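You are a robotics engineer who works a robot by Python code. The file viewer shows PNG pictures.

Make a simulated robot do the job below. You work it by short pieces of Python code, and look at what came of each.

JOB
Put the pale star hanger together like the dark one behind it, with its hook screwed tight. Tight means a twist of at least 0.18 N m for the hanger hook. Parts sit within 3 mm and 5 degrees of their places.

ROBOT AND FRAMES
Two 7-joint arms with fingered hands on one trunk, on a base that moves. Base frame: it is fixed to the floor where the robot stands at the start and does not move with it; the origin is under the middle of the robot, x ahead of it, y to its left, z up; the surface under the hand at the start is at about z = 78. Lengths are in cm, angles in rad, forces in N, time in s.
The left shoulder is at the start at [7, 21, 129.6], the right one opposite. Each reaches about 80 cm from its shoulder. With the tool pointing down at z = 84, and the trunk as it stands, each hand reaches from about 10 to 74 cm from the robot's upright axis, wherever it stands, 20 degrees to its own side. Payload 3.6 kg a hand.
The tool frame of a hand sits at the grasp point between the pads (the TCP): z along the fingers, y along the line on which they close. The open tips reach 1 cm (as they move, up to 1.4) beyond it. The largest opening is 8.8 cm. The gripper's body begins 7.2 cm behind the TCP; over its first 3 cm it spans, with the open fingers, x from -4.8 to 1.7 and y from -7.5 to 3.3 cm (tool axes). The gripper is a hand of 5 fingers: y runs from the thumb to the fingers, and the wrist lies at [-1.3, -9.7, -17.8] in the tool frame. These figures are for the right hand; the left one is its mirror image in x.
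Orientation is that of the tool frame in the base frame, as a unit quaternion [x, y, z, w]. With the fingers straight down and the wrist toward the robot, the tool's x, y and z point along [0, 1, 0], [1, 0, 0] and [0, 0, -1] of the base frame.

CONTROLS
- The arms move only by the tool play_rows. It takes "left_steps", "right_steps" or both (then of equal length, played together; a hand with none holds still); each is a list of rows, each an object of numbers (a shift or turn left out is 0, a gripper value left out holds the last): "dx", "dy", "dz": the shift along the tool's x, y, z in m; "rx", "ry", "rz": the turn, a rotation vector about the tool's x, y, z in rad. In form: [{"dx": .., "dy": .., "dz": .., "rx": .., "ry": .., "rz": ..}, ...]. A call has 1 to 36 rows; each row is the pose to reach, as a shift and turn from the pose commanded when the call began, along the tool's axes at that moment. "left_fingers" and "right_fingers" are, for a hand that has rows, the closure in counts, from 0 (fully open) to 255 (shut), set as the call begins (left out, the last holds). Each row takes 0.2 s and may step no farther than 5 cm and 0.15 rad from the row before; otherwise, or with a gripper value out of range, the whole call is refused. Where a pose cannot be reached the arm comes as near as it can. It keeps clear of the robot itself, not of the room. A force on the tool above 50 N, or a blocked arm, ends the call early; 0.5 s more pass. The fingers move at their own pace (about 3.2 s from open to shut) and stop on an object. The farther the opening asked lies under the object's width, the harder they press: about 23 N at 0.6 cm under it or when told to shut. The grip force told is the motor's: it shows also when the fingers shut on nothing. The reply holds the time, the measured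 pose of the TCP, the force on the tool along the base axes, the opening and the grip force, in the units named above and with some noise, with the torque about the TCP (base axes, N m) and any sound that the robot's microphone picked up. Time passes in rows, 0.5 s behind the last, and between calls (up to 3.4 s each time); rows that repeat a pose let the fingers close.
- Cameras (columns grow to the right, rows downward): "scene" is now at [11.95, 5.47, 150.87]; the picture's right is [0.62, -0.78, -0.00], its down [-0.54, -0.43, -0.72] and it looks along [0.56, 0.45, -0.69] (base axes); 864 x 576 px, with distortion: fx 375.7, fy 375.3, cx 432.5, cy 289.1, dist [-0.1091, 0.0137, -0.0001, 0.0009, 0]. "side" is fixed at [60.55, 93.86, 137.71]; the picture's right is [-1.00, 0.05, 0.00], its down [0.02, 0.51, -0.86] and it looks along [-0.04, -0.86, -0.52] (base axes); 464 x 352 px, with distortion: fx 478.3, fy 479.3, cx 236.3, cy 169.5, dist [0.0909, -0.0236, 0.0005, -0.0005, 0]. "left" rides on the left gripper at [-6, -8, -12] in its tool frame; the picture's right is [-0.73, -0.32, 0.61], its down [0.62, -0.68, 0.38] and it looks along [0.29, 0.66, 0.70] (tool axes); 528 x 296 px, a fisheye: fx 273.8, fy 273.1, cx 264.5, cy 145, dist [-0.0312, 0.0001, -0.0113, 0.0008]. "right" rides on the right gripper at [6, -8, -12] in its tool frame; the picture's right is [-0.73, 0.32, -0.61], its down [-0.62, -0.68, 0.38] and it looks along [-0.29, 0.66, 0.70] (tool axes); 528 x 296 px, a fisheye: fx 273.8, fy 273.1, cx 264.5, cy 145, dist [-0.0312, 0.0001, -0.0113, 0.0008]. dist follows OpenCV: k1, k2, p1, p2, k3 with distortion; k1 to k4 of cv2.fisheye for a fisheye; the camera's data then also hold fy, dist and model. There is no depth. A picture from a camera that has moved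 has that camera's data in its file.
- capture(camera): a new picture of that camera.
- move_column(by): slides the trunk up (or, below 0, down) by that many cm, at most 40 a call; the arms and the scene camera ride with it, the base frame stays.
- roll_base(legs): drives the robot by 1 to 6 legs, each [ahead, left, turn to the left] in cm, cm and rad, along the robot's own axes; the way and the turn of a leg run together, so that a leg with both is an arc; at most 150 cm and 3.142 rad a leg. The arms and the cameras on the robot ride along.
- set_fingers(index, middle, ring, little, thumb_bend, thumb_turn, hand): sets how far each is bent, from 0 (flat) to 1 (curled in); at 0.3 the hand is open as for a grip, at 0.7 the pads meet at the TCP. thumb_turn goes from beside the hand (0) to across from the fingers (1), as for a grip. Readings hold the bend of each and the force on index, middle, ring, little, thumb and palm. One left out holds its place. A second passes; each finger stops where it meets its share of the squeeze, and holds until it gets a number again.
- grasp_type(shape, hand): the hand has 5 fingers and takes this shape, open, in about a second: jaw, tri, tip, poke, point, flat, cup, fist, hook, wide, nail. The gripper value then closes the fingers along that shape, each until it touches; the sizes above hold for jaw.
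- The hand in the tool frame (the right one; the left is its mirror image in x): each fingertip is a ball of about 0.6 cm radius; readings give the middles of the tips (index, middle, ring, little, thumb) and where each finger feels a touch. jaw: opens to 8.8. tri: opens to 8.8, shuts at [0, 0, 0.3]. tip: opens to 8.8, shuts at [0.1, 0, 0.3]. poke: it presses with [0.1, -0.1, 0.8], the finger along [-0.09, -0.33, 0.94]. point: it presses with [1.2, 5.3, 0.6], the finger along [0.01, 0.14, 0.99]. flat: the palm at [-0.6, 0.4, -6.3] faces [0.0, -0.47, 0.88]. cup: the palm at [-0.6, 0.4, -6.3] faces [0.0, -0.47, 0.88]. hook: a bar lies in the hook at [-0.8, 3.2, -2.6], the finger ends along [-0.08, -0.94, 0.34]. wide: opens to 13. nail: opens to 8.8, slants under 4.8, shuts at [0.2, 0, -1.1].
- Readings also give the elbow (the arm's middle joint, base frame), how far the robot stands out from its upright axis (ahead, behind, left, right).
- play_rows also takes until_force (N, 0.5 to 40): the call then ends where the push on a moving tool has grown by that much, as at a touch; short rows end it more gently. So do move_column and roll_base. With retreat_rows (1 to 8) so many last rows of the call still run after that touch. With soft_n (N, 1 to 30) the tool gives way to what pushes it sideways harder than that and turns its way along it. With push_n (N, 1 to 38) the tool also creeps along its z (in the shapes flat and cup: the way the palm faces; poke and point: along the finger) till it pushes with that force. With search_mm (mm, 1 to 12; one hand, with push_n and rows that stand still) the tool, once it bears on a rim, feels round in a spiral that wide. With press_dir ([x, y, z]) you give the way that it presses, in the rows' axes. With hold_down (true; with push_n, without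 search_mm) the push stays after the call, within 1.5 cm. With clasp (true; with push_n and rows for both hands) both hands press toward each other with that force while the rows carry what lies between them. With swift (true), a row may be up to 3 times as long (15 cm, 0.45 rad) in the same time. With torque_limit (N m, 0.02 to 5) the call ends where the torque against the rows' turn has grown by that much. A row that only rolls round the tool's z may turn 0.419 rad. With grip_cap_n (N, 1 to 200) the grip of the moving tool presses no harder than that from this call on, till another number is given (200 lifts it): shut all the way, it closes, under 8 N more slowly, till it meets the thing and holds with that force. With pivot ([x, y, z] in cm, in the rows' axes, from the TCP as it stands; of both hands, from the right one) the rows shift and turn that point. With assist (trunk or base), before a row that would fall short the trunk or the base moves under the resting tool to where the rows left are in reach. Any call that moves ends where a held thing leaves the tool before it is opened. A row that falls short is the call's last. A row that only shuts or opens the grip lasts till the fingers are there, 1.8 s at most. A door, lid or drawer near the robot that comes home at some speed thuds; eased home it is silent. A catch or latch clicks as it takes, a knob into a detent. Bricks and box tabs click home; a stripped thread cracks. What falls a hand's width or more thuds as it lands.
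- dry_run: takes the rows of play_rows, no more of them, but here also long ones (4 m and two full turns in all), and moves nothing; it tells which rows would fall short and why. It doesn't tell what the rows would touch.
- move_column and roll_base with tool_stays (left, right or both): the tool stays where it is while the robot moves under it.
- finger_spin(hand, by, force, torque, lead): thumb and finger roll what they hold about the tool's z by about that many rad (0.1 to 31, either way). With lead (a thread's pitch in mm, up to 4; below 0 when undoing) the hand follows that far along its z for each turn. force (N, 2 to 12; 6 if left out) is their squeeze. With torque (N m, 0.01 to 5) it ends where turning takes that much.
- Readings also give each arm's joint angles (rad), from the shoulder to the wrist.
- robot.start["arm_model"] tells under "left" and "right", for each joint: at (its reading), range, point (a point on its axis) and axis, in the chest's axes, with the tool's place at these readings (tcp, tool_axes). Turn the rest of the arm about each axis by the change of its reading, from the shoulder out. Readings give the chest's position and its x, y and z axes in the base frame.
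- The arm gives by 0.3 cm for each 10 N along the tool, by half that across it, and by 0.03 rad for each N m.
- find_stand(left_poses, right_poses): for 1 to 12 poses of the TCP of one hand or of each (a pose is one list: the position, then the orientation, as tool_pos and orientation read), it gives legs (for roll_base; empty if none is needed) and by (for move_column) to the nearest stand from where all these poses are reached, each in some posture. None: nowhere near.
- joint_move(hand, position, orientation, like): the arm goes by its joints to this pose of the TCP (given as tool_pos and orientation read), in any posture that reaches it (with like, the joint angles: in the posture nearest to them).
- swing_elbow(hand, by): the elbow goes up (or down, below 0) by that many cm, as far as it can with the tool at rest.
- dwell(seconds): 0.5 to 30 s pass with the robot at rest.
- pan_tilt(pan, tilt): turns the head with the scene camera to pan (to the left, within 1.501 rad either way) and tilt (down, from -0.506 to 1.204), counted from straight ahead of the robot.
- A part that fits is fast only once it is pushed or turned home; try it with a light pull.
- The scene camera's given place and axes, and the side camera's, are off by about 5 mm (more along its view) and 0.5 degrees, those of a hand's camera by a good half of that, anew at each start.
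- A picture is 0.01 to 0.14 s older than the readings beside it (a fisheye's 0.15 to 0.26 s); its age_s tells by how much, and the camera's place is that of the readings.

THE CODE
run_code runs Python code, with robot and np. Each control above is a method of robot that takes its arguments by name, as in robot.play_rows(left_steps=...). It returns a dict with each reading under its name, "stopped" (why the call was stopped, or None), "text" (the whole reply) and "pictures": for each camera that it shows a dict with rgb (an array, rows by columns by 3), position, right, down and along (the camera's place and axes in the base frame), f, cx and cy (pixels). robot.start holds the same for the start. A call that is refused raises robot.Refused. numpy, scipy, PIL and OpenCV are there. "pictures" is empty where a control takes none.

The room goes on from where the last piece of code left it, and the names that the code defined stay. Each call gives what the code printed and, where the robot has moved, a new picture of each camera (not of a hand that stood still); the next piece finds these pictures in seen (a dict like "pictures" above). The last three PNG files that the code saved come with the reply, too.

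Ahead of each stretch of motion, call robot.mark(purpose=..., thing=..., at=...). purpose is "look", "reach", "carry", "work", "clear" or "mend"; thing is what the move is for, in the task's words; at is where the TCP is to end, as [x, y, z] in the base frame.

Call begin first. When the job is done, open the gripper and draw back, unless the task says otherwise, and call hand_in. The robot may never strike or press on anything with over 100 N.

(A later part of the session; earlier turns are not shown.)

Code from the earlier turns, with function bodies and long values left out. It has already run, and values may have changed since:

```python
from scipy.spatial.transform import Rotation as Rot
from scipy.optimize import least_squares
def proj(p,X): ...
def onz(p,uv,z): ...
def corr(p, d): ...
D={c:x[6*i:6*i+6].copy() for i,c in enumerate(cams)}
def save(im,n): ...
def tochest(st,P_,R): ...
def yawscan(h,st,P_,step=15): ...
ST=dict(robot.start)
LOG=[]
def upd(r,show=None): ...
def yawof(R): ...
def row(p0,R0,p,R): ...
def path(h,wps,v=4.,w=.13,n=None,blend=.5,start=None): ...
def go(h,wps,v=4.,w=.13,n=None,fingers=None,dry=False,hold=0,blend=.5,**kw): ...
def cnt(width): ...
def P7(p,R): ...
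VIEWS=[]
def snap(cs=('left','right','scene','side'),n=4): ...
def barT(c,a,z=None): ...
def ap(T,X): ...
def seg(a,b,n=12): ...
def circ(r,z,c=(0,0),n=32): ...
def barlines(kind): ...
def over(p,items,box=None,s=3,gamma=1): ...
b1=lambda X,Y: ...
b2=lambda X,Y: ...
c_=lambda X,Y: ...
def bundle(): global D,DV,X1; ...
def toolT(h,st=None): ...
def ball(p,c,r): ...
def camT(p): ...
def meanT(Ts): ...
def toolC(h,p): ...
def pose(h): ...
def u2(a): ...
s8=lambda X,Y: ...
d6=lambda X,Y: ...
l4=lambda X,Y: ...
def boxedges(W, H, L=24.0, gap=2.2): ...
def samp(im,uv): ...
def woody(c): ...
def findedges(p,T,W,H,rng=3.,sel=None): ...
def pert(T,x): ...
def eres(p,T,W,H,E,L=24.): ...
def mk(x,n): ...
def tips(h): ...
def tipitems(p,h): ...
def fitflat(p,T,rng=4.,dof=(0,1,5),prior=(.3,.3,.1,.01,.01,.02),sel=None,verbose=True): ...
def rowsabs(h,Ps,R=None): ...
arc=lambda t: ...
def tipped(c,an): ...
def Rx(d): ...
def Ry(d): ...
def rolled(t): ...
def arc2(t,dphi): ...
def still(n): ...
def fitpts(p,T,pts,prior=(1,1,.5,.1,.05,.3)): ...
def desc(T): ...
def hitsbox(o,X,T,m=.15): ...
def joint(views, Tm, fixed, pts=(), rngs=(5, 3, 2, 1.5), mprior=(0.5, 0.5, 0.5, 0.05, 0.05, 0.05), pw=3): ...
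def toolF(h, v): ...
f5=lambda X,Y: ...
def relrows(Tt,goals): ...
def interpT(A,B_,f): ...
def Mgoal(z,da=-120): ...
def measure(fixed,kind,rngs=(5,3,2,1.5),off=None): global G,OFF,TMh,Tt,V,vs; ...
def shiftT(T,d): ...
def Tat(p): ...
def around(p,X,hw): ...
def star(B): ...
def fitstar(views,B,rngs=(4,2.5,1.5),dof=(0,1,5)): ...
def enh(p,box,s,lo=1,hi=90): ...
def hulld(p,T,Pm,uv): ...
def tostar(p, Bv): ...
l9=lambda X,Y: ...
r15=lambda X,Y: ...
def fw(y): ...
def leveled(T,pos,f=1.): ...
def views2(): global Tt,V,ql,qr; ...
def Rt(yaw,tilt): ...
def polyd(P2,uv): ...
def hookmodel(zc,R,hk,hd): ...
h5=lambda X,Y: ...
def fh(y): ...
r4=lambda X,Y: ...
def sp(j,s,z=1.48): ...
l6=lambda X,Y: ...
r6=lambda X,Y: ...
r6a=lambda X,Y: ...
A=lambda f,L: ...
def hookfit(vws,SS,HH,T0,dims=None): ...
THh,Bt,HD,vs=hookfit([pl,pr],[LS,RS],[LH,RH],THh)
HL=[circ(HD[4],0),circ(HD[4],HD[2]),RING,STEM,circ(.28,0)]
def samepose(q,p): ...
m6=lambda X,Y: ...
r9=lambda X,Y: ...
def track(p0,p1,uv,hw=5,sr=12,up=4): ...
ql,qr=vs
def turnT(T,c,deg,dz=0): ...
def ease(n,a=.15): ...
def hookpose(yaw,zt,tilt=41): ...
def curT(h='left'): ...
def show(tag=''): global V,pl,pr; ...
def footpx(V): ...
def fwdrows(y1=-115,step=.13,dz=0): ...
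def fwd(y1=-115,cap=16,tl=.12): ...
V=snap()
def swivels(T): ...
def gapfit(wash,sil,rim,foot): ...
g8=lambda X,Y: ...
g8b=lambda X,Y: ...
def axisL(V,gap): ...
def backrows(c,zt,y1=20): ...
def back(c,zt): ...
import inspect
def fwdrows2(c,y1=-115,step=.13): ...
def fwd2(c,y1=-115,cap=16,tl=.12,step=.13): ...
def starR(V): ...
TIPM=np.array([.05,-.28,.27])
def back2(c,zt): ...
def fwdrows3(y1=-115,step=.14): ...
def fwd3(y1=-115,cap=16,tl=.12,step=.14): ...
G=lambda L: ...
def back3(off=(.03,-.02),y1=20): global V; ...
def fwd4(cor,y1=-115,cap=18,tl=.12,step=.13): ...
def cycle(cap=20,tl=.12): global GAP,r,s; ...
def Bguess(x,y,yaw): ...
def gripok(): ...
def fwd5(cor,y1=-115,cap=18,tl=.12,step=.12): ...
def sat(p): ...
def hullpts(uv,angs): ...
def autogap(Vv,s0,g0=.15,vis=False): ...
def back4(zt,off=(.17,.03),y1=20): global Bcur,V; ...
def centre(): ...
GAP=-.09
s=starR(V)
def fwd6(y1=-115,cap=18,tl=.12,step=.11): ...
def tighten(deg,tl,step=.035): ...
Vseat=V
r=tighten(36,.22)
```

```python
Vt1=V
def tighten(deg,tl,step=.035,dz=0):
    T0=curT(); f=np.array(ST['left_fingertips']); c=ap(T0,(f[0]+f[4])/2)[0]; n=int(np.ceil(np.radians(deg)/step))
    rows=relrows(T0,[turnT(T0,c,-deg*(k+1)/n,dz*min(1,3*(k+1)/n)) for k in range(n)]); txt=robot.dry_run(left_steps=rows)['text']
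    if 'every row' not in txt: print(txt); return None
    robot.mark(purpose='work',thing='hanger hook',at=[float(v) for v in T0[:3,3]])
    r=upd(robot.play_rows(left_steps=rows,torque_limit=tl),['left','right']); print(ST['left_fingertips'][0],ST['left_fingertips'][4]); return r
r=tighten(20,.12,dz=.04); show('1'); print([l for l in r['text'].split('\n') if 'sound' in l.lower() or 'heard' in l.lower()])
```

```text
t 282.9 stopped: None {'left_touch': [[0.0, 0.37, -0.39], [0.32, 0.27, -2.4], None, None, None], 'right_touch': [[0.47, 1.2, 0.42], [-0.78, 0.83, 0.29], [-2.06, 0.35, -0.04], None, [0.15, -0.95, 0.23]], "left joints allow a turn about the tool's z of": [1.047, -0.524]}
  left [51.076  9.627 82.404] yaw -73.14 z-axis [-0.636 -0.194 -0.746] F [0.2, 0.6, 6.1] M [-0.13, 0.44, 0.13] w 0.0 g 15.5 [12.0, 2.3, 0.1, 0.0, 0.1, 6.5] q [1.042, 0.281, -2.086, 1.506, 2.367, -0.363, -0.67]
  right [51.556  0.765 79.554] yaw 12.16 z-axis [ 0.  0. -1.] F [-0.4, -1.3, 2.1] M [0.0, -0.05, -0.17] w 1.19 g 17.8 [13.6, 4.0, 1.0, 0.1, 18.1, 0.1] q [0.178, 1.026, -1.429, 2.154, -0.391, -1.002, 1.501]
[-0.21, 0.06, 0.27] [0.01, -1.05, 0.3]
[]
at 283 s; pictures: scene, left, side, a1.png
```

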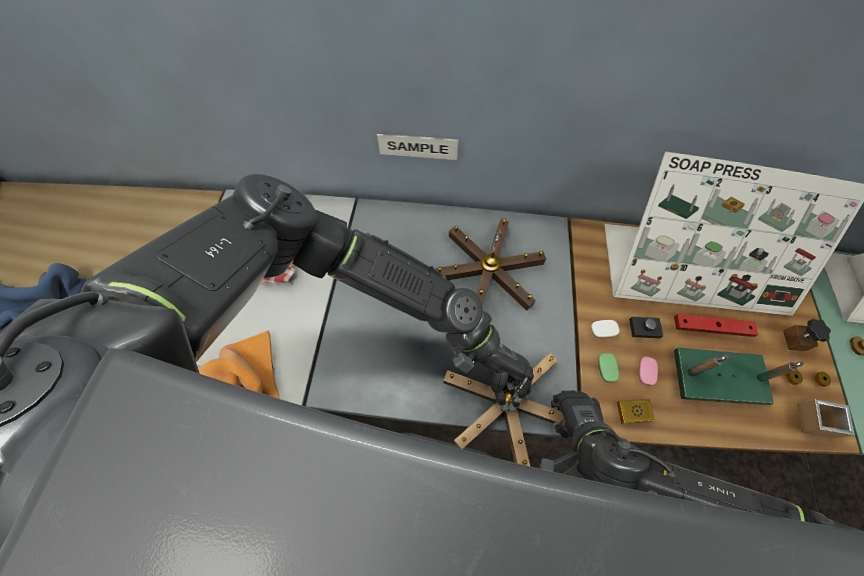

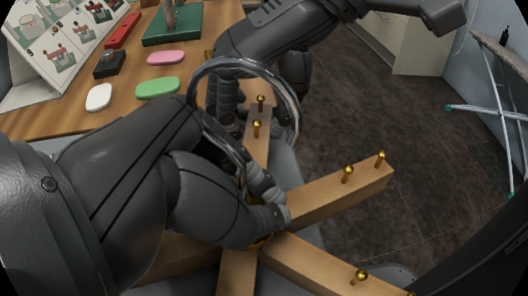

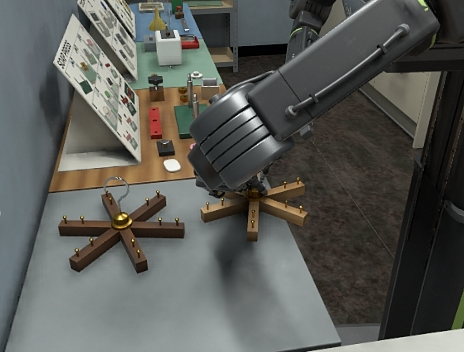

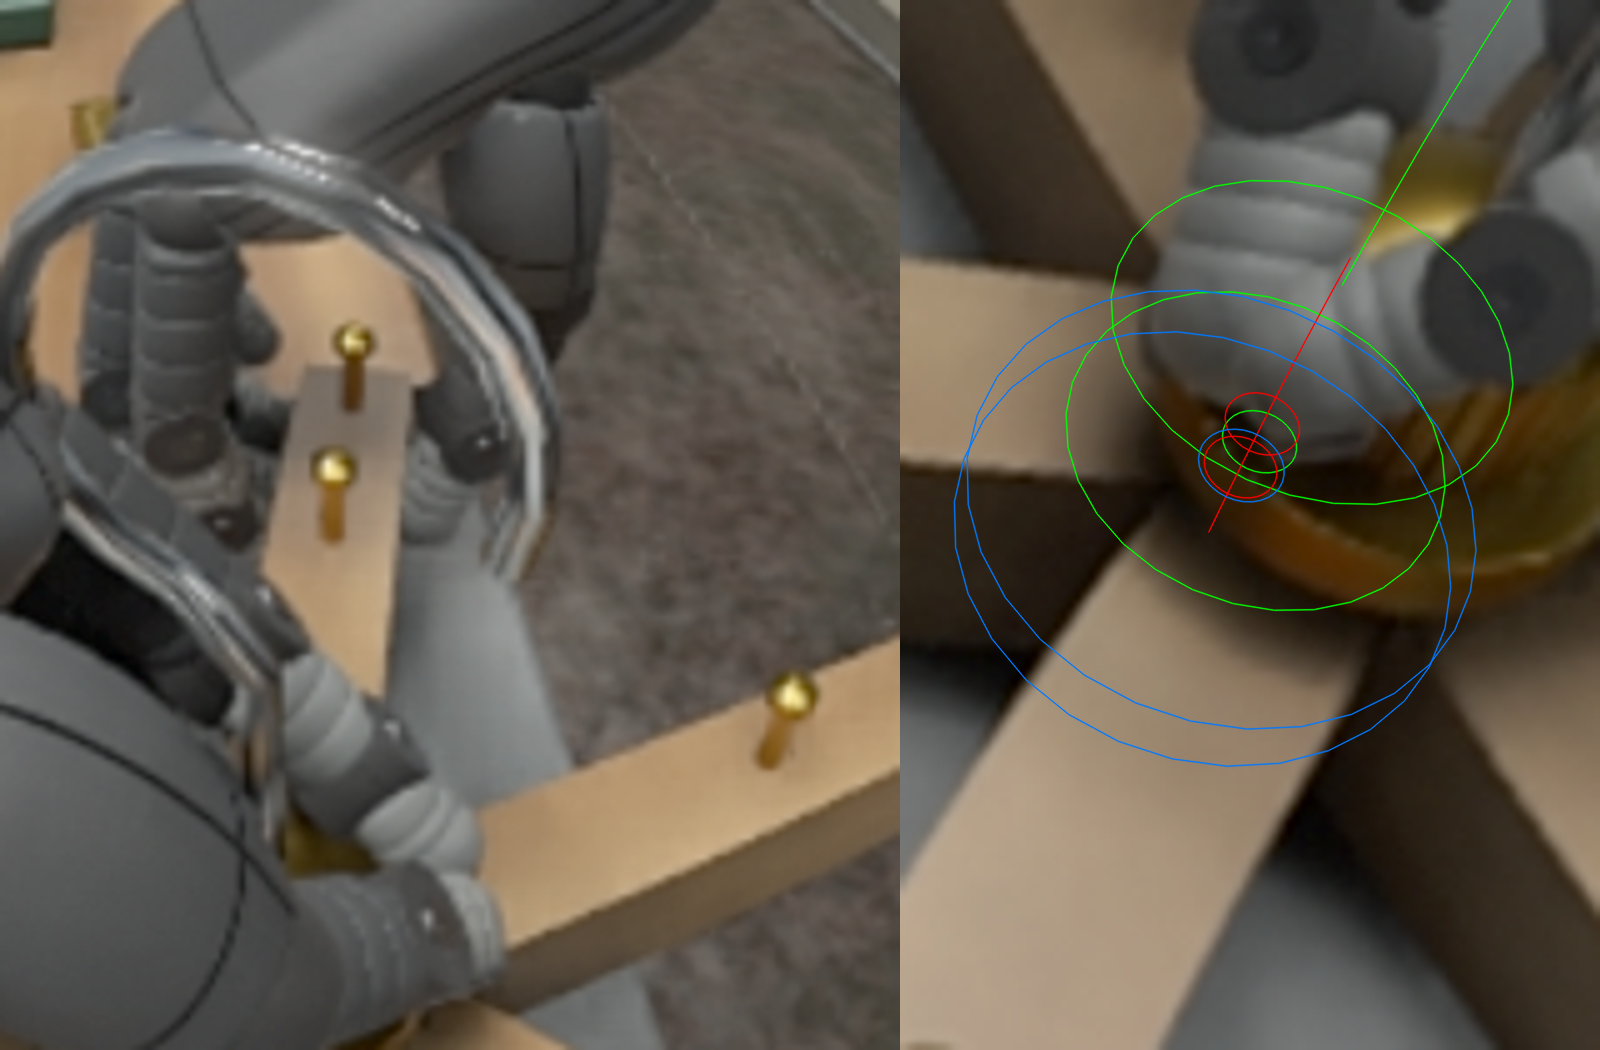

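```python
Vt2=V
robot.mark(purpose='mend',thing='hanger hook',at=[float(v) for v in curT()[:3,3]])
T0=curT()
rows=relrows(T0,[shiftT(T0,np.array([1.0,.3,.1])*f) for f in [0,0,0,0,.1,.3,.6,.9,1]])
upd(robot.play_rows(left_steps=rows,left_fingers=cnt(4.3)),['left','right'])
show('0')
Bn=fitstar([corr(V['scene'],D['scene']),corr(V['side'],D['side'])],Bguess(52.8,9.9,80),rngs=(6,4,4,2.5,1.5),dof=(0,1,5)); Bcur=Bn
starR(V); axisL(V,GAP); print(ap(curT(),TIPM)); print(type(HL),[np.array(h).shape for h in HL]); print(HL[-1] if len(HL[-1])<40 else HL[-1][::4])
```

```text
t 286.6 stopped: None {'right_touch': [[0.56, 1.06, 0.4], [-0.94, 0.83, 0.41], [-2.3, 0.77, 0.13], None, [-0.24, -1.15, 0.18]], "left joints allow a turn about the tool's z of": [1.047, -0.524]}
  left [52.037  9.984 82.314] yaw -73.71 z-axis [-0.63  -0.188 -0.754] F [0.9, -0.5, 0.4] M [0.0, -0.01, 0.0] w 4.35 g 0.0 [0.0, 0.1, 0.0, 0.1, 0.1, 0.0] q [1.037, 0.286, -2.065, 1.485, 2.356, -0.394, -0.682]
  right [51.683  0.71  79.579] yaw 12.39 z-axis [ 0.001 -0.002 -1.   ] F [0.4, -1.6, 0.4] M [-0.02, -0.07, -0.02] w 1.18 g 18.2 [10.5, 4.3, 3.9, 0.0, 18.2, 0.1] q [0.18, 1.026, -1.431, 2.154, -0.389, -1.0, 1.497]
star pos [52.543  9.864 80.39 ] yaw 81.25 up [0. 0. 1.] 123 med 0.67
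star pos [52.532 10.434 80.39 ] yaw 82.50 up [0. 0. 1.] 18 med 0.58
star pos [52.655  9.749 80.39 ] yaw 82.81 up [0. 0. 1.] 32 med 0.65
foot [264.5  187.25] 0.7 [52.488  9.56  82.723] star [52.655  9.749]
[[51.825 10.212 82.076]]
<class 'list'> [(32, 3), (32, 3), (70, 3), (8, 3), (32, 3)]
[[ 0.28   0.     0.   ]
 [ 0.274  0.056  0.   ]
 [ 0.257  0.11   0.   ]
 [ 0.23   0.16   0.   ]
 [ 0.193  0.203  0.   ]
 [ 0.148  0.238  0.   ]
 [ 0.097  0.263  0.   ]
 [ 0.042  0.277  0.   ]
 [-0.014  0.28   0.   ]
 [-0.07   0.271  0.   ]
 [-0.123  0.251  0.   ]
 [-0.171  0.221  0.   ]
 [-0.212  0.182  0.   ]
 [-0.245  0.136  0.   ]
 [-0.267  0.084  0.   ]
 [-0.279  0.028  0.   ]
 [-0.279 -0.028  0.   ]
 [-0.267 -0.084  0.   ]
 [-0.245 -0.136  0.   ]
 [-0.212 -0.182  0.   ]
 [-0.171 -0.221  0.   ]
 [-0.123 -0.251  0.   ]
 [-0.07  -0.271  0.   ]
 [-0.014 -0.28   0.   ]
 [ 0.042 -0.277  0.   ]
 [ 0.097 -0.263  0.   ]
 [ 0.148 -0.238  0.   ]
 [ 0.193 -0.203  0.   ]
 [ 0.23  -0.16   0.   ]
 [ 0.257 -0.11   0.   ]
 [ 0.274 -0.056  0.   ]
 [ 0.28  -0.     0.   ]]
at 287 s; pictures: scene, left, side, a0.png
```

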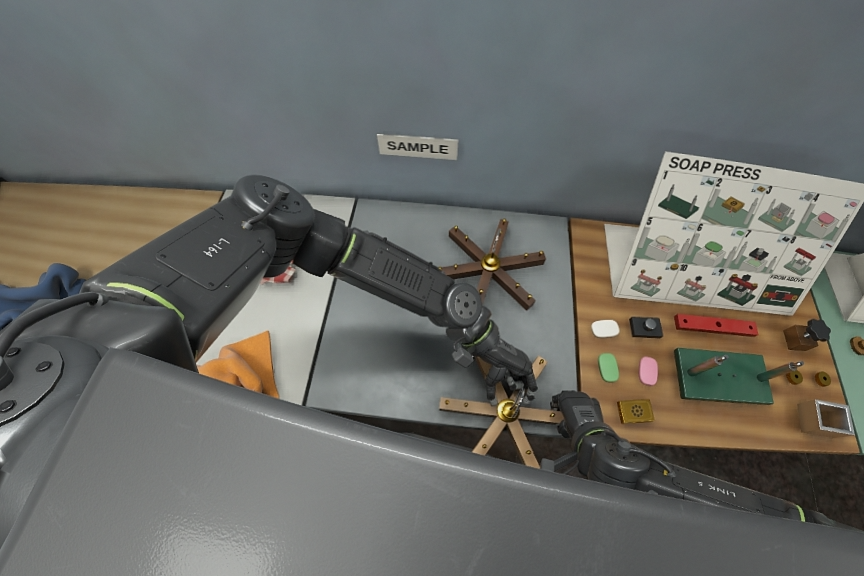

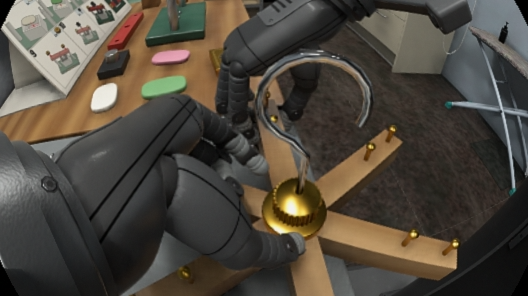

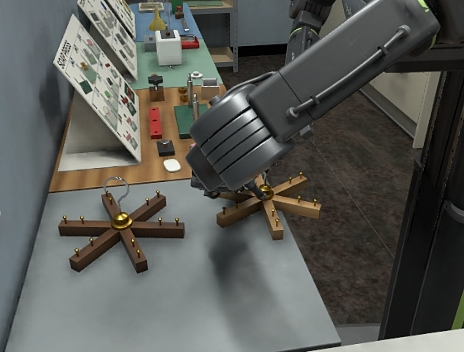

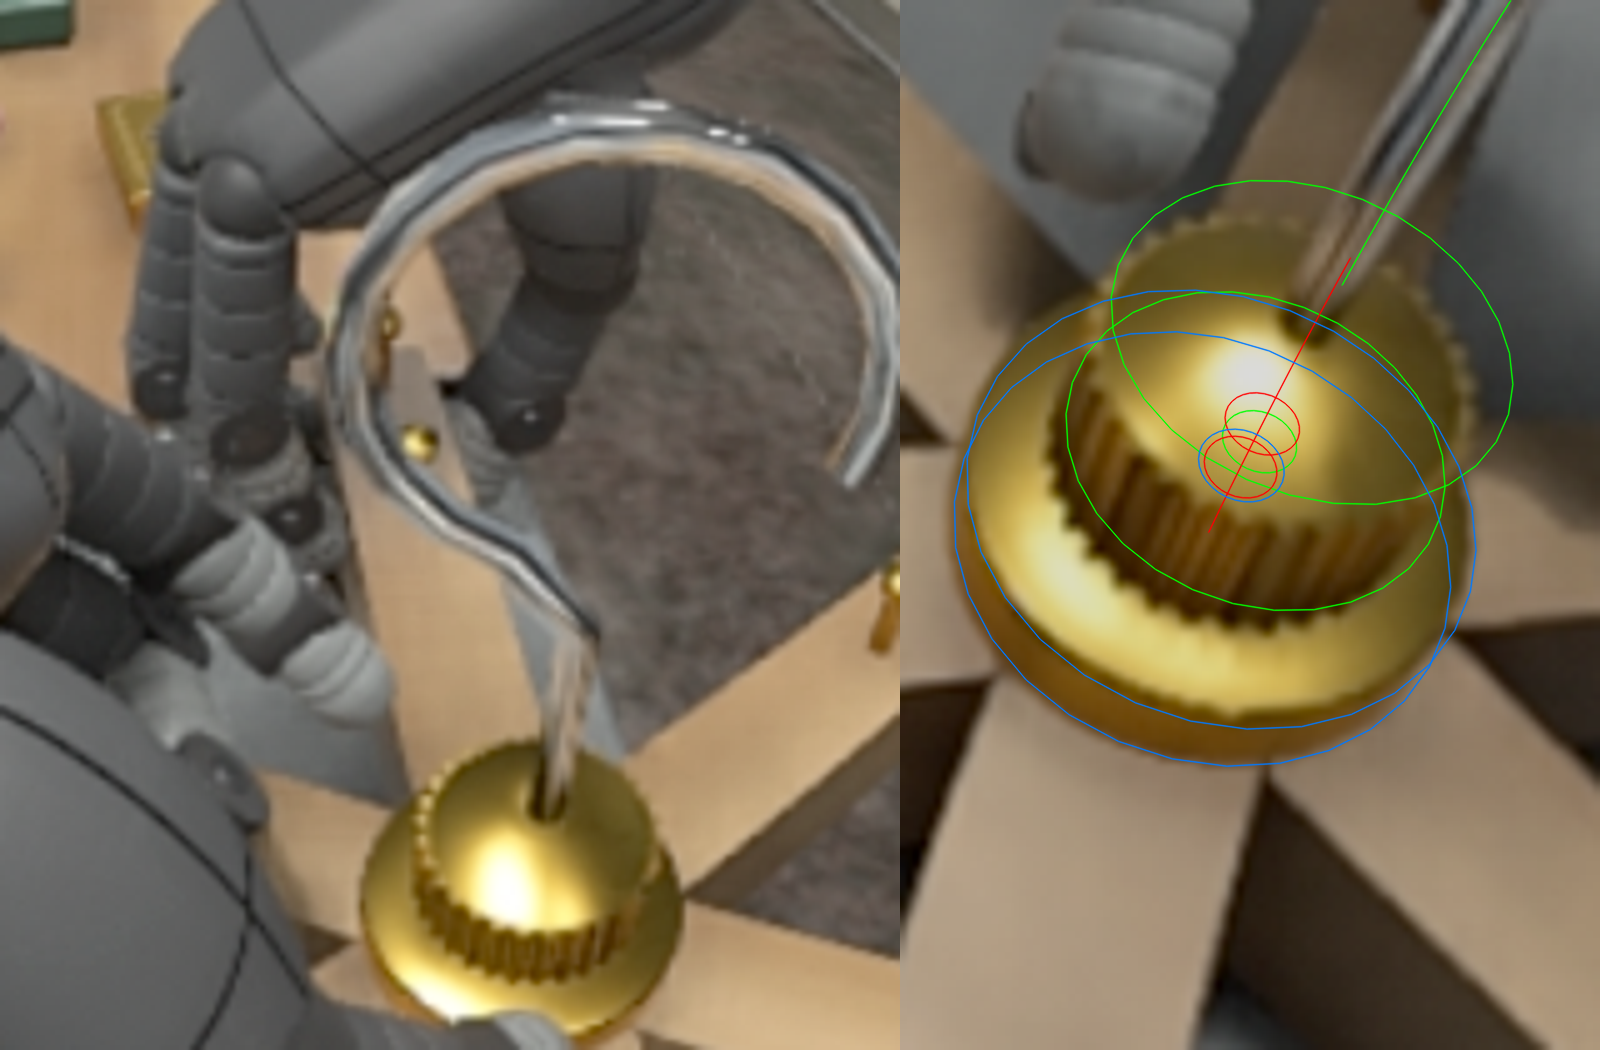

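```python
Vt3=V
Bcur=fitstar([corr(V['scene'],D['scene']),corr(V['side'],D['side'])],Bguess(50.3,9.6,96),rngs=(6,4,4,2.5,1.5),dof=(0,1,5)); starR(V)
g5=lambda X,Y:np.array([189.5+X/5,29.5+Y/5])
def vat(t): return [v for v in VIEWS if 'left' in v and abs(v['st']['time']-t)<.05][0]
OBS=[(vat(227.9),(727,428),(442,815),(51.03,9.9,93)),(vat(240.7),(292,628),(433,825),(50.9,9.76,93.4)),(vat(255.8),(465,322),(455,828),(51,10,93.6)),(vat(270.6),(685,575),(440,815),(50.9,9.7,94)),(Vseat,(703,572),(430,822),(50.8,9.8,94)),(Vt1,(695,545),(419,825),(50.9,9.9,93)),(Vt3,(848,472),(547,805),(50.5,9.7,96))]
PS=[corr(o[0]['left'],D['left']) for o in OBS]
BS=[fitstar([p],Bguess(*o[3]),rngs=(6,4,2.5,1.5)) for p,o in zip(PS,OBS)]
FT=[onz(p,g5(*o[2]),82.8) for p,o in zip(PS,OBS)]
def f(x): return np.concatenate([proj(p,A([F+[x[0]*np.cos(a),x[0]*np.sin(a),x[1]]]))[0]-g5(*o[1]) for p,o,F,a in zip(PS,OBS,FT,x[2:])])
a0=[np.arctan2(*(onz(p,g5(*o[1]),82.8+4.9)-F)[1::-1]) for p,o,F in zip(PS,OBS,FT)]
so=least_squares(f,np.r_[2.1,4.9,a0]); print(so.x[:2],so.fun.round(1)); TIPH=so.x[:2]
for a,B,o in zip(so.x[2:],BS,OBS): print(o[0]['st']['time'],round(np.degrees(a),1),round(np.degrees(a-np.arctan2(B[1,0],B[0,0])),1))
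```

```text
star pos [50.361  9.782 80.39 ] yaw 96.54 up [0. 0. 1.] 380 med 0.23
star pos [50.096  9.841 80.39 ] yaw 96.73 up [0. 0. 1.] 110 med 0.56
star pos [51.028  9.912 80.39 ] yaw 93.02 up [0. 0. 1.] 61 med 0.18
star pos [50.908  9.765 80.39 ] yaw 93.48 up [0. 0. 1.] 52 med 0.28
star pos [50.992  9.996 80.39 ] yaw 93.63 up [0. 0. 1.] 56 med 0.21
star pos [50.929  9.813 80.39 ] yaw 93.36 up [0. 0. 1.] 52 med 0.31
star pos [50.889  9.986 80.39 ] yaw 94.41 up [0. 0. 1.] 125 med 0.24
star pos [50.776  9.963 80.39 ] yaw 91.95 up [0. 0. 1.] 102 med 0.21
star pos [50.533  9.918 80.39 ] yaw 95.47 up [0. 0. 1.] 160 med 0.33
Traceback (most recent call last):
  File "code108", line 11, in <module>
    so=least_squares(f,np.r_[2.1,4.9,a0]); print(so.x[:2],so.fun.round(1)); TIPH=so.x[:2]
  File "code108", line 9, in f
    def f(x): return np.concatenate([proj(p,A([F+[x[0]*np.cos(a),x[0]*np.sin(a),x[1]]]))[0]-g5(*o[1]) for p,o,F,a in zip(PS,OBS,FT,x[2:])])
                                            ~^^^^^^^^^^^^^^^^^^^^^^^^^^^^^^^^^^^^^^^^^^
TypeError: <lambda>() missing 1 required positional argument: 'L'
at 287 s; pictures: none, as the robot has not moved
```

```python
def f(x): return np.concatenate([proj(p,np.array([F+[x[0]*np.cos(a),x[0]*np.sin(a),x[1]]]))[0]-g5(*o[1]) for p,o,F,a in zip(PS,OBS,FT,x[2:])])
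so=least_squares(f,np.r_[2.1,4.9,a0]); print(so.x[:2],so.fun.round(1)); TIPH=so.x[:2]
for a,B,o in zip(so.x[2:],BS,OBS): print(o[0]['st']['time'],round(np.degrees(a),1),round(np.degrees(a-np.arctan2(B[1,0],B[0,0])),1))
M=np.array([l['left_moment'] for l in LOG if 'left_moment' in l and l.get('left_gripper_force',9)<1 and l['time']>120]); print(len(M),M.mean(0),M.std(0))
```

```text
[2.106 5.1  ] [-0.3  0.2  0.9 -1.4  0.   0.9  1.3  1.4 -1.  -0.6  0.9  0.3  0.8 -0.2]
227.9 -79.5 -172.5
240.7 143.4 49.9
255.8 4.0 -89.7
270.6 -132.0 -225.3
275.1 -159.3 -253.7
280.2 173.6 81.7
286.6 173.6 78.1
23 [-0.006 -0.001  0.003] [0.018 0.018 0.022]
at 287 s; pictures: none, as the robot has not moved
```

```python
AX=np.array([(FT[-1][0]+BS[-1][0,3])/2,(FT[-1][1]+BS[-1][1,3])/2]); print(FT[-1],BS[-1][:2,3],Bcur[:2,3])
AX=np.array([50.48,9.78]); ZC=81.15+HD[0]; RC=np.r_[AX,ZC]
Tr=curT('right'); Wr=ap(Tr,[-1.3,-9.7,-17.8])[0]; Cr=ap(Tr,[6,-8,-12])[0]; Er=np.array(ST['right_elbow']); Hr=ap(Tr,[-1.3,0,-7])[0]
def dseg(p,a,b): t=np.clip((p-a)@(b-a)/((b-a)@(b-a)),0,1); return np.linalg.norm(p-a-t*(b-a))
def clr(T):
    C=ap(T,[-6,-8,-12])[0]; W=ap(T,[1.3,-9.7,-17.8])[0]; H=ap(T,[1.3,0,-7])[0]
    return np.round([min(dseg(C,Wr,Er),dseg(C,Wr,Hr)),np.linalg.norm(C-Cr),min(dseg(W,Wr,Er),dseg(W,Wr,Hr)),dseg(Cr,W,H)],1)
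def ringT(yaw,side,fw,dep=.7):
    R=Ry(fw)@Rt(15,side); T=np.eye(4); T[:3,:3]=R; T[:3,3]=RC+Ry(fw)@[0,0,1.45]-R@[0,-.12,-dep]
    return turnT(T,RC,yaw-15)
print(Ry(12)@[0,0,1])
T0=curT()
for side,fw in [(10,12),(8,18),(15,8),(20,0)]:
    up=shiftT(T0,[0,0,10.5]); goals=[up]+[shiftT(ringT(y,side,fw),[0,0,3.6]) for y in (-30,0,25)]+[ringT(y,side,fw) for y in (42,30,15,0,-15)]
    print(side,fw,[clr(g).tolist() for g in goals[3:]]); print(robot.dry_run(left_steps=relrows(T0,goals))['text'][:600])
save(over(corr(V['side'],D['side']),[],(200,60,360,250),6,.7),'b.png')
save(over(corr(vat(270.6)['side'],D['side']),[],(200,40,360,250),5,.7),'c.png')
```

```text
[50.595  9.915 82.8  ] [50.533  9.918] [50.361  9.782]
[0.208 0.    0.978]
10 12 [[12.5, 16.3, 19.6, 13.9], [11.0, 14.0, 15.7, 11.6], [10.3, 13.3, 16.6, 11.9], [9.9, 12.6, 17.9, 12.3], [10.2, 12.1, 19.3, 12.6], [11.1, 12.0, 20.6, 12.7]]
left hand would fall short: row 5, 6 (row 5: joint 6, 7 at its end (1 is at the shoulder); short by 3.6 cm and 0.314 rad; another posture of the arm reaches the last pose; with assist the robot looks for a place from which the rows are in reach)
left fingertips at the last pose, as now bent (base frame): [[53.3, 8.9, 88.4], [51.5, 10.6, 93.2], [51.7, 12.1, 93.7], [51.9, 13.0, 94.2], [48.0, 10.3, 89.7]]
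8 18 [[13.4, 17.1, 20.3, 14.3], [12.2, 15.0, 16.9, 12.3], [11.3, 14.2, 17.5, 12.6], [10.5, 13.3, 18.3, 12.8], [10.2, 12.7, 19.1, 12.9], [10.5, 12.3, 20.0, 12.9]]
left hand would fall short: row 5 (row 5: joint 6, 7 at its end (1 is at the shoulder); short by 1.3 cm and 0.105 rad; another posture of the arm reaches the last pose; with assist the robot looks for a place from which the rows are in reach)
left fingertips at the last pose, as now bent (base frame): [[53.3, 8.9, 88.1], [51.9, 10.2, 93.1], [52.1, 11.7, 93.8], [52.4, 12.6, 94.4], [48.2, 10.2, 89.9]]
15 8 [[12.4, 15.9, 19.6, 13.5], [10.3, 13.2, 15.3, 10.9], [9.9, 12.7, 16.7, 11.5], [10.2, 12.2, 18.5, 12.0], [11.0, 12.1, 20.2, 12.5], [12.3, 12.3, 21.8, 12.8]]
left hand would fall short: row 4, 5, 6, 7 (row 4: joint 6, 7 at its end (1 is at the shoulder); short by 0.1 cm and 0.227 rad; another posture of the arm reaches the last pose; with assist the robot looks for a place from which the rows are in reach)
left fingertips at the last pose, as now bent (base frame): [[53.3, 8.8, 88.7], [51.3, 11.0, 93.1], [51.4, 12.6, 93.5], [51.6, 13.6, 93.9], [48.0, 10.2, 89.5]]
20 0 [[11.8, 14.9, 19.3, 12.9], [8.6, 11.8, 14.5, 9.8], [9.0, 11.4, 16.5, 10.6], [10.2, 11.3, 19.0, 11.5], [11.9, 11.6, 21.2, 12.2], [13.8, 12.4, 23.3, 12.7]]
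left hand would fall short: row 4, 5, 6 (row 4: the arm would meet the robot's body; short by 0.0 cm and 0.07 rad; another posture of the arm reaches the last pose; with assist the robot looks for a place from which the rows are in reach)
left fingertips at the last pose, as now bent (base frame): [[53.3, 8.7, 89.1], [50.8, 11.6, 92.9], [50.9, 13.2, 93.1], [51.1, 14.2, 93.3], [47.9, 10.2, 89.2]]
at 287 s; pictures: scene, side, b.png, c.png
```

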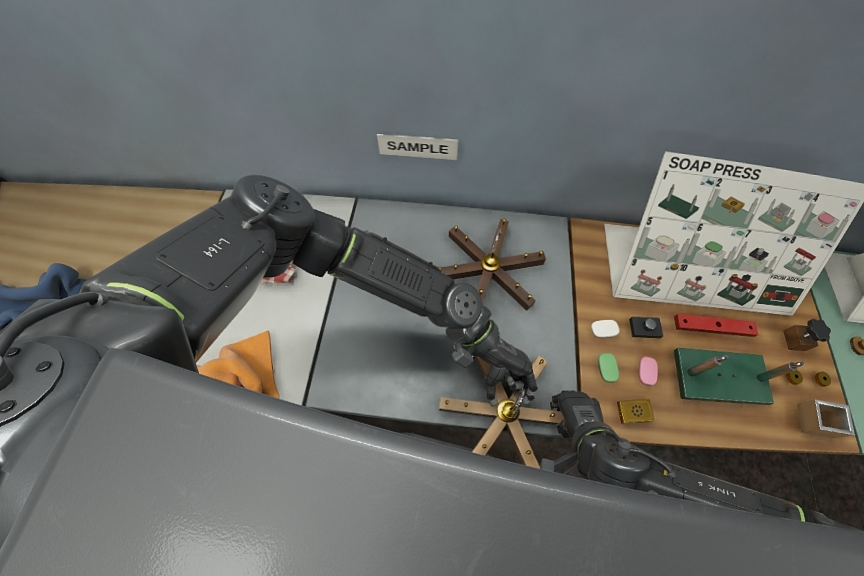

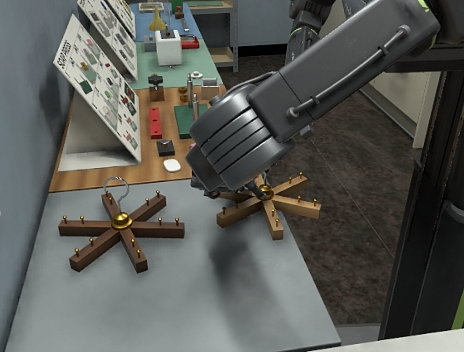

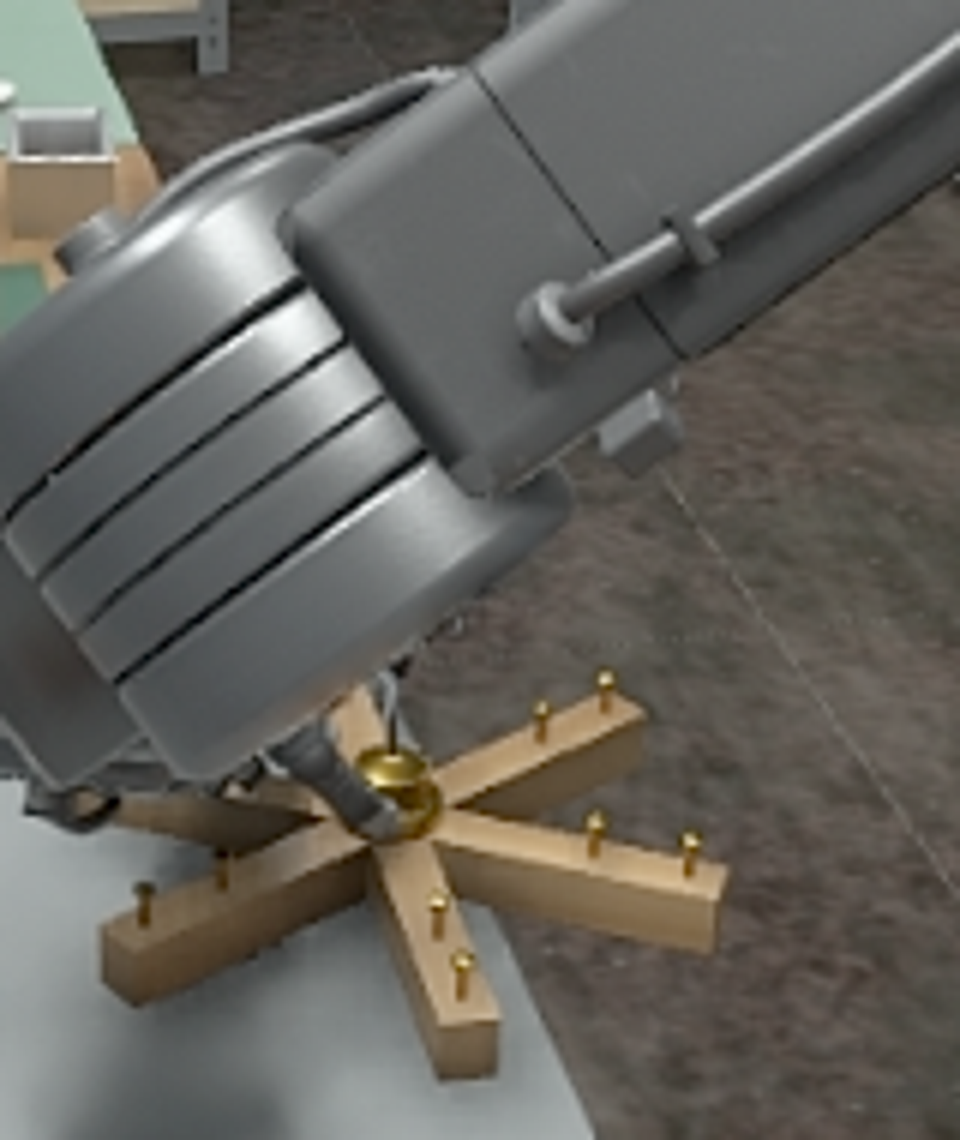

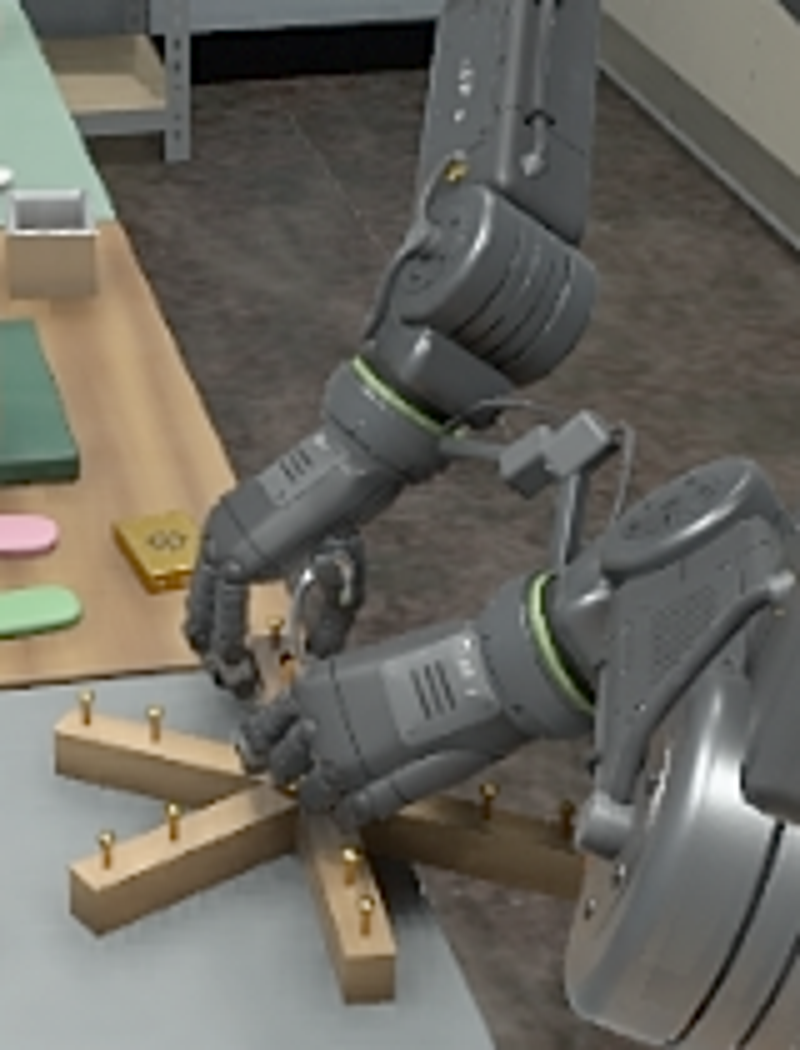

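```python
for side,fw in [(0,12),(3,15),(0,18),(5,18),(-4,15),(3,22)]:
    up=shiftT(T0,[0,0,10.5]); goals=[up]+[shiftT(ringT(y,side,fw),[0,0,3.6]) for y in (-30,0,25)]+[ringT(y,side,fw) for y in (36,28,15,0,-15)]
    print(side,fw,[float(clr(g).min()) for g in goals[1:]],robot.dry_run(left_steps=relrows(T0,goals))['text'][:160])
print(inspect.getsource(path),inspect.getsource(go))
```

```text
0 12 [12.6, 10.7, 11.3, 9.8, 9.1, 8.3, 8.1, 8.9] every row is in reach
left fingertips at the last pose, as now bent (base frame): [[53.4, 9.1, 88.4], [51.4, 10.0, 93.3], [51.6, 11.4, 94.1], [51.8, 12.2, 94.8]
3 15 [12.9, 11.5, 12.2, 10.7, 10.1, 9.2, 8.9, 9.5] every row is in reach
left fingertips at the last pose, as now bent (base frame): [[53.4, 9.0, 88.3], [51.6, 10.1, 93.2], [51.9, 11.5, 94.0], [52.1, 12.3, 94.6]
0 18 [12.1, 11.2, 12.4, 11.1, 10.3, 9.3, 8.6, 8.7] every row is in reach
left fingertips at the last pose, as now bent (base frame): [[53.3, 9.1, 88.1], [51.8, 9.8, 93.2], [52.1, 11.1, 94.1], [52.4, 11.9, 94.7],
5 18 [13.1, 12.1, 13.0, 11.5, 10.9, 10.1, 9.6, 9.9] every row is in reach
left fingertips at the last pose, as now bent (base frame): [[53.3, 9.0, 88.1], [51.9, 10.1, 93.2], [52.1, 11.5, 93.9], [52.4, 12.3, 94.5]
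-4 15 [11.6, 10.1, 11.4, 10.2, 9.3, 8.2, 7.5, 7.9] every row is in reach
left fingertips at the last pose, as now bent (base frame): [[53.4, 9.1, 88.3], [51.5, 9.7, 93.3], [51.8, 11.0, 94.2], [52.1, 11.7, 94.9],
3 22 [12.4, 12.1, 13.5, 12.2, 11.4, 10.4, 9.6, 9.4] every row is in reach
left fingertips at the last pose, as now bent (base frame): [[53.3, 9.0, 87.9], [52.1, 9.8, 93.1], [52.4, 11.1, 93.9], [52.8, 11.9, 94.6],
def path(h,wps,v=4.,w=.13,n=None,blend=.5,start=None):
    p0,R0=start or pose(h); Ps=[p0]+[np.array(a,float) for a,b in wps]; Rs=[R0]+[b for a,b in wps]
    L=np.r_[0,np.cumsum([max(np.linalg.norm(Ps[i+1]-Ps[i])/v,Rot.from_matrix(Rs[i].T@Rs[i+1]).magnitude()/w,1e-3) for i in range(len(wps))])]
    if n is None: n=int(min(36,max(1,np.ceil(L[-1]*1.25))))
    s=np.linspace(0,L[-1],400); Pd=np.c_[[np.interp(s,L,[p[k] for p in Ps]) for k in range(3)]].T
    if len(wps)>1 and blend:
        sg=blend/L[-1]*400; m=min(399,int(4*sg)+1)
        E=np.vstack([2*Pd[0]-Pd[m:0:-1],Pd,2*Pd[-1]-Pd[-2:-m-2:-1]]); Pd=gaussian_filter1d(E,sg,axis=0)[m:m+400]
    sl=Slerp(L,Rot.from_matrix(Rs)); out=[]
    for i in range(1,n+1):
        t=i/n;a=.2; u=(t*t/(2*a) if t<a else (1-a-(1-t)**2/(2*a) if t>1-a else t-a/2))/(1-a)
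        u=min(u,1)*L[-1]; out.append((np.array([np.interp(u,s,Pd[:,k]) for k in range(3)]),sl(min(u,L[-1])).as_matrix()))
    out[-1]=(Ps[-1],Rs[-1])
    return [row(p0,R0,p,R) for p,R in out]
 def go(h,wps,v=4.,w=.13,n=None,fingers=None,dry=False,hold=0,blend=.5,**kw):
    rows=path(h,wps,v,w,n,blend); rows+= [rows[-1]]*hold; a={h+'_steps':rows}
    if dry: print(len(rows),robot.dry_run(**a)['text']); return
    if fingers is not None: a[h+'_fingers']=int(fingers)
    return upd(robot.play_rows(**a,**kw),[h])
at 287 s; pictures: scene, side
```

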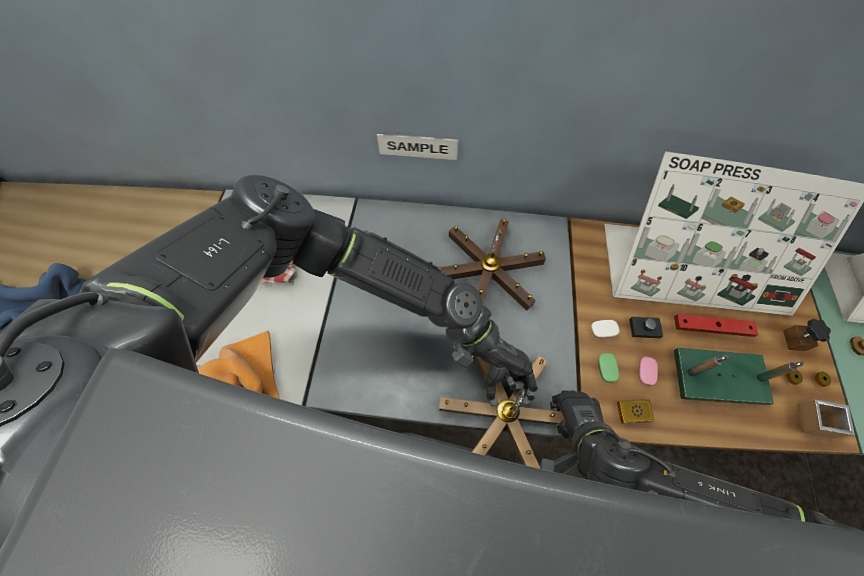

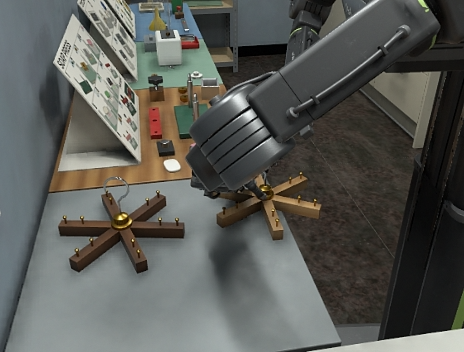

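```python
SIDE,FW=3,15
def hookpts(ax,ang):
    a=np.radians(np.linspace(-20,250,60)); s=2.24*np.cos(a); h=2.24*np.sin(a); d=np.array([np.cos(np.radians(ang)),np.sin(np.radians(ang))])
    return np.vstack([np.c_[ax[0]+s*d[0],ax[1]+s*d[1],ZC+h],np.c_[np.full(10,ax[0]),np.full(10,ax[1]),np.linspace(82.8,86,10)]])
def handpts(a=2.75):
    ch=[([(0,a-.05,.3),(-.3,a+.4,-2),(-.6,2.9,-4.5),(-1,1.5,-7)],.72),([(0,-a-.1,.3),(-.2,-a-.8,-1.8),(-.4,-3.8,-4.5),(-.5,-3.5,-7)],.8),([(.8,-.25,-4),(.6,1.2,-2.9),(.5,2.5,-4.5)],.7),([(2.04,-.55,-4.5),(2,1.2,-3.3),(2,2.5,-4.5)],.7),([(3,-.7,-5.2),(3.4,1,-4)],.7)]
    P=[];R=[]
    for c,r_ in ch:
        c=np.array(c)
        for i in range(len(c)-1):
            for t in np.linspace(0,1,8): P.append(c[i]*(1-t)+c[i+1]*t); R.append(r_)
    return np.array(P),np.array(R)
def rowT(T0,rw):
    Q=np.eye(4); Q[:3,:3]=Rot.from_rotvec([rw.get(k,0) for k in('rx','ry','rz')]).as_matrix(); Q[:3,3]=[100*rw.get(k,0) for k in('dx','dy','dz')]; return T0@Q
def hookclr(T,a=2.75,ax=AX,ang=173.6):
    P,R=handpts(a); d=np.linalg.norm(ap(T,P)[:,None]-hookpts(ax,ang)[None],axis=2).min(1)-R-.22; return d.min()
T0=curT()
W=[shiftT(T0,[-.3,0,6.5]),None,shiftT(ringT(-20,SIDE+8,FW-4),[0,0,4.6]),shiftT(ringT(22,SIDE,FW),[0,0,4.2]),shiftT(ringT(36,SIDE,FW),[.3,0,2.0]),ringT(36,SIDE,FW)]
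T1=np.eye(4); T1[:3,:3]=Rt(-60,30); T1[:3,3]=[51.,9.85,92.5]; W[1]=T1
wps=[(T[:3,3],T[:3,:3]) for T in W]
rows=path('left',wps,v=2.2,w=.13,blend=.7); print(len(rows),robot.dry_run(left_steps=rows)['text'][:300])
for rw in rows: T=rowT(T0,rw); print(T[:3,3].round(1),round(yawof(T[:3,:3])),round(hookclr(T),2),clr(T).min())
```

```text
25 every row is in reach
left fingertips at the last pose, as now bent (base frame): [[52.9, 11.5, 88.3], [51.0, 10.9, 93.2], [50.1, 11.9, 94.0], [49.6, 12.7, 94.6], [48.6, 8.3, 89.8]]
[52.  10.  82.5] -74 1.96 16.9
[52.  10.  83.2] -74 1.91 16.7
[51.9 10.  84.3] -74 1.66 16.4
[51.9 10.  85.8] -74 0.99 16.2
[51.8 10.  87.7] -74 0.83 16.0
[51.6 10.  89.5] -71 1.28 15.9
[51.3  9.9 91.1] -65 1.37 15.7
[51.1  9.8 92.2] -59 1.65 15.7
[50.9  9.8 92.7] -53 1.88 15.6
[50.9  9.7 93. ] -47 1.96 15.5
[50.8  9.7 93.2] -40 2.0 15.3
[50.8  9.6 93.5] -34 2.05 15.2
[50.7  9.6 93.7] -27 2.12 15.1
[50.7  9.6 93.9] -20 2.16 14.6
[50.7  9.6 93.9] -13 2.07 13.9
[50.7  9.6 93.8] -5 1.95 13.3
[50.7  9.7 93.7] 2 1.86 12.9
[50.8  9.7 93.7] 10 1.81 12.6
[50.8  9.8 93.5] 17 1.75 12.4
[50.9  9.8 93. ] 25 1.5 12.3
[50.9  9.9 92. ] 32 1.14 12.1
[50.9  9.9 91. ] 37 1.0 11.9
[50.9  9.9 90.1] 37 0.78 11.3
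[50.8  9.9 89.5] 37 0.76 10.9
[50.8  9.9 89.3] 37 0.77 10.7
at 287 s; pictures: scene, side
```

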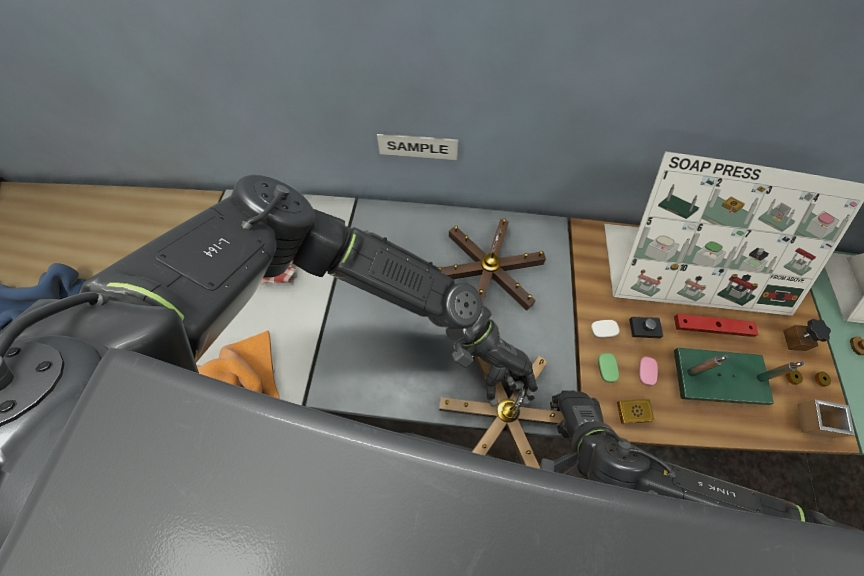

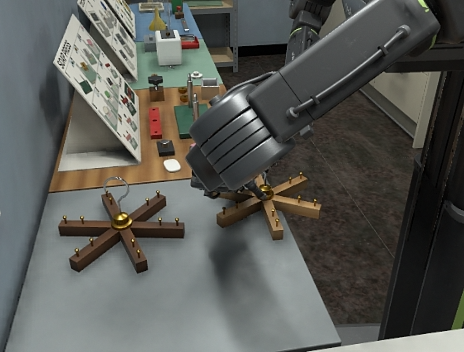

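```python
W[0]=shiftT(T0,[.2,0,6.5]); wps=[(T[:3,3],T[:3,:3]) for T in W]
rows=path('left',wps,v=1.8,w=.125,blend=.7); txt=robot.dry_run(left_steps=rows)['text']; print(len(rows),txt[:100],min(hookclr(rowT(T0,rw)) for rw in rows))
if 'every row' in txt:
    robot.mark(purpose='reach',thing='hanger hook',at=[float(v) for v in W[-1][:3,3]])
    r=upd(robot.play_rows(left_steps=rows),['left','right']); print(ST['left_fingertips'])
    V=snap(); pl=corr(V['left'],D['left']); pr=corr(V['right'],D['right']); ps=corr(V['side'],D['side'])
    Bl=fitstar([pl],Bcur,rngs=(6,4,2.5,1.5)); Bs=fitstar([corr(V['scene'],D['scene']),ps],Bcur,rngs=(4,2.5,1.5))
    I4=np.eye(4); hk=[hookpts(AX,173.6)[:60],hookpts(AX,173.6)[60:]]
    save(np.hstack([over(pl,[(I4,hk)],(200,110,380,296),5,.7),over(ps,[(I4,hk)],(230,120,300,213),10,.7)]),'a.png')
```

```text
27 every row is in reach
left fingertips at the last pose, as now bent (base frame): [[52.9, 11.5, 88.3 0.7637535925999597
t 293.0 stopped: None {'right_touch': [[0.63, 0.98, 0.42], [-0.86, 0.8, 0.37], [-2.15, 0.74, -0.01], None, [0.02, -1.13, 0.18]], "left joints allow a turn about the tool's z of": [6.283, 0.0]}
  left [50.758  9.703 89.336] yaw 36.67 z-axis [-0.211 -0.134 -0.968] F [0.2, 0.1, -0.7] M [0.02, -0.01, -0.01] w 4.36 g 0.1 [0.1, 0.0, 0.0, 0.1, 0.1, 0.0] q [1.492, -0.325, -2.224, 1.881, 1.211, -1.396, 2.971]
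  right [51.556  0.764 79.597] yaw 12.52 z-axis [ 0.001  0.    -1.   ] F [-0.6, -0.4, 1.9] M [-0.03, -0.03, 0.02] w 1.19 g 18.4 [10.4, 4.0, 3.0, 0.1, 17.8, 0.1] q [0.182, 1.026, -1.431, 2.155, -0.386, -1.002, 1.494]
[[-0.07, 2.76, 0.26], [0.72, -0.24, -4.03], [2.1, -0.54, -4.63], [3.03, -0.72, -5.36], [0.05, -2.84, 0.17]]
star pos [50.427  9.723 80.39 ] yaw 95.43 up [0. 0. 1.] 234 med 0.29
star pos [50.4    9.797 80.39 ] yaw 95.72 up [0. 0. 1.] 367 med 0.24
at 293 s; pictures: scene, left, side, a.png
```

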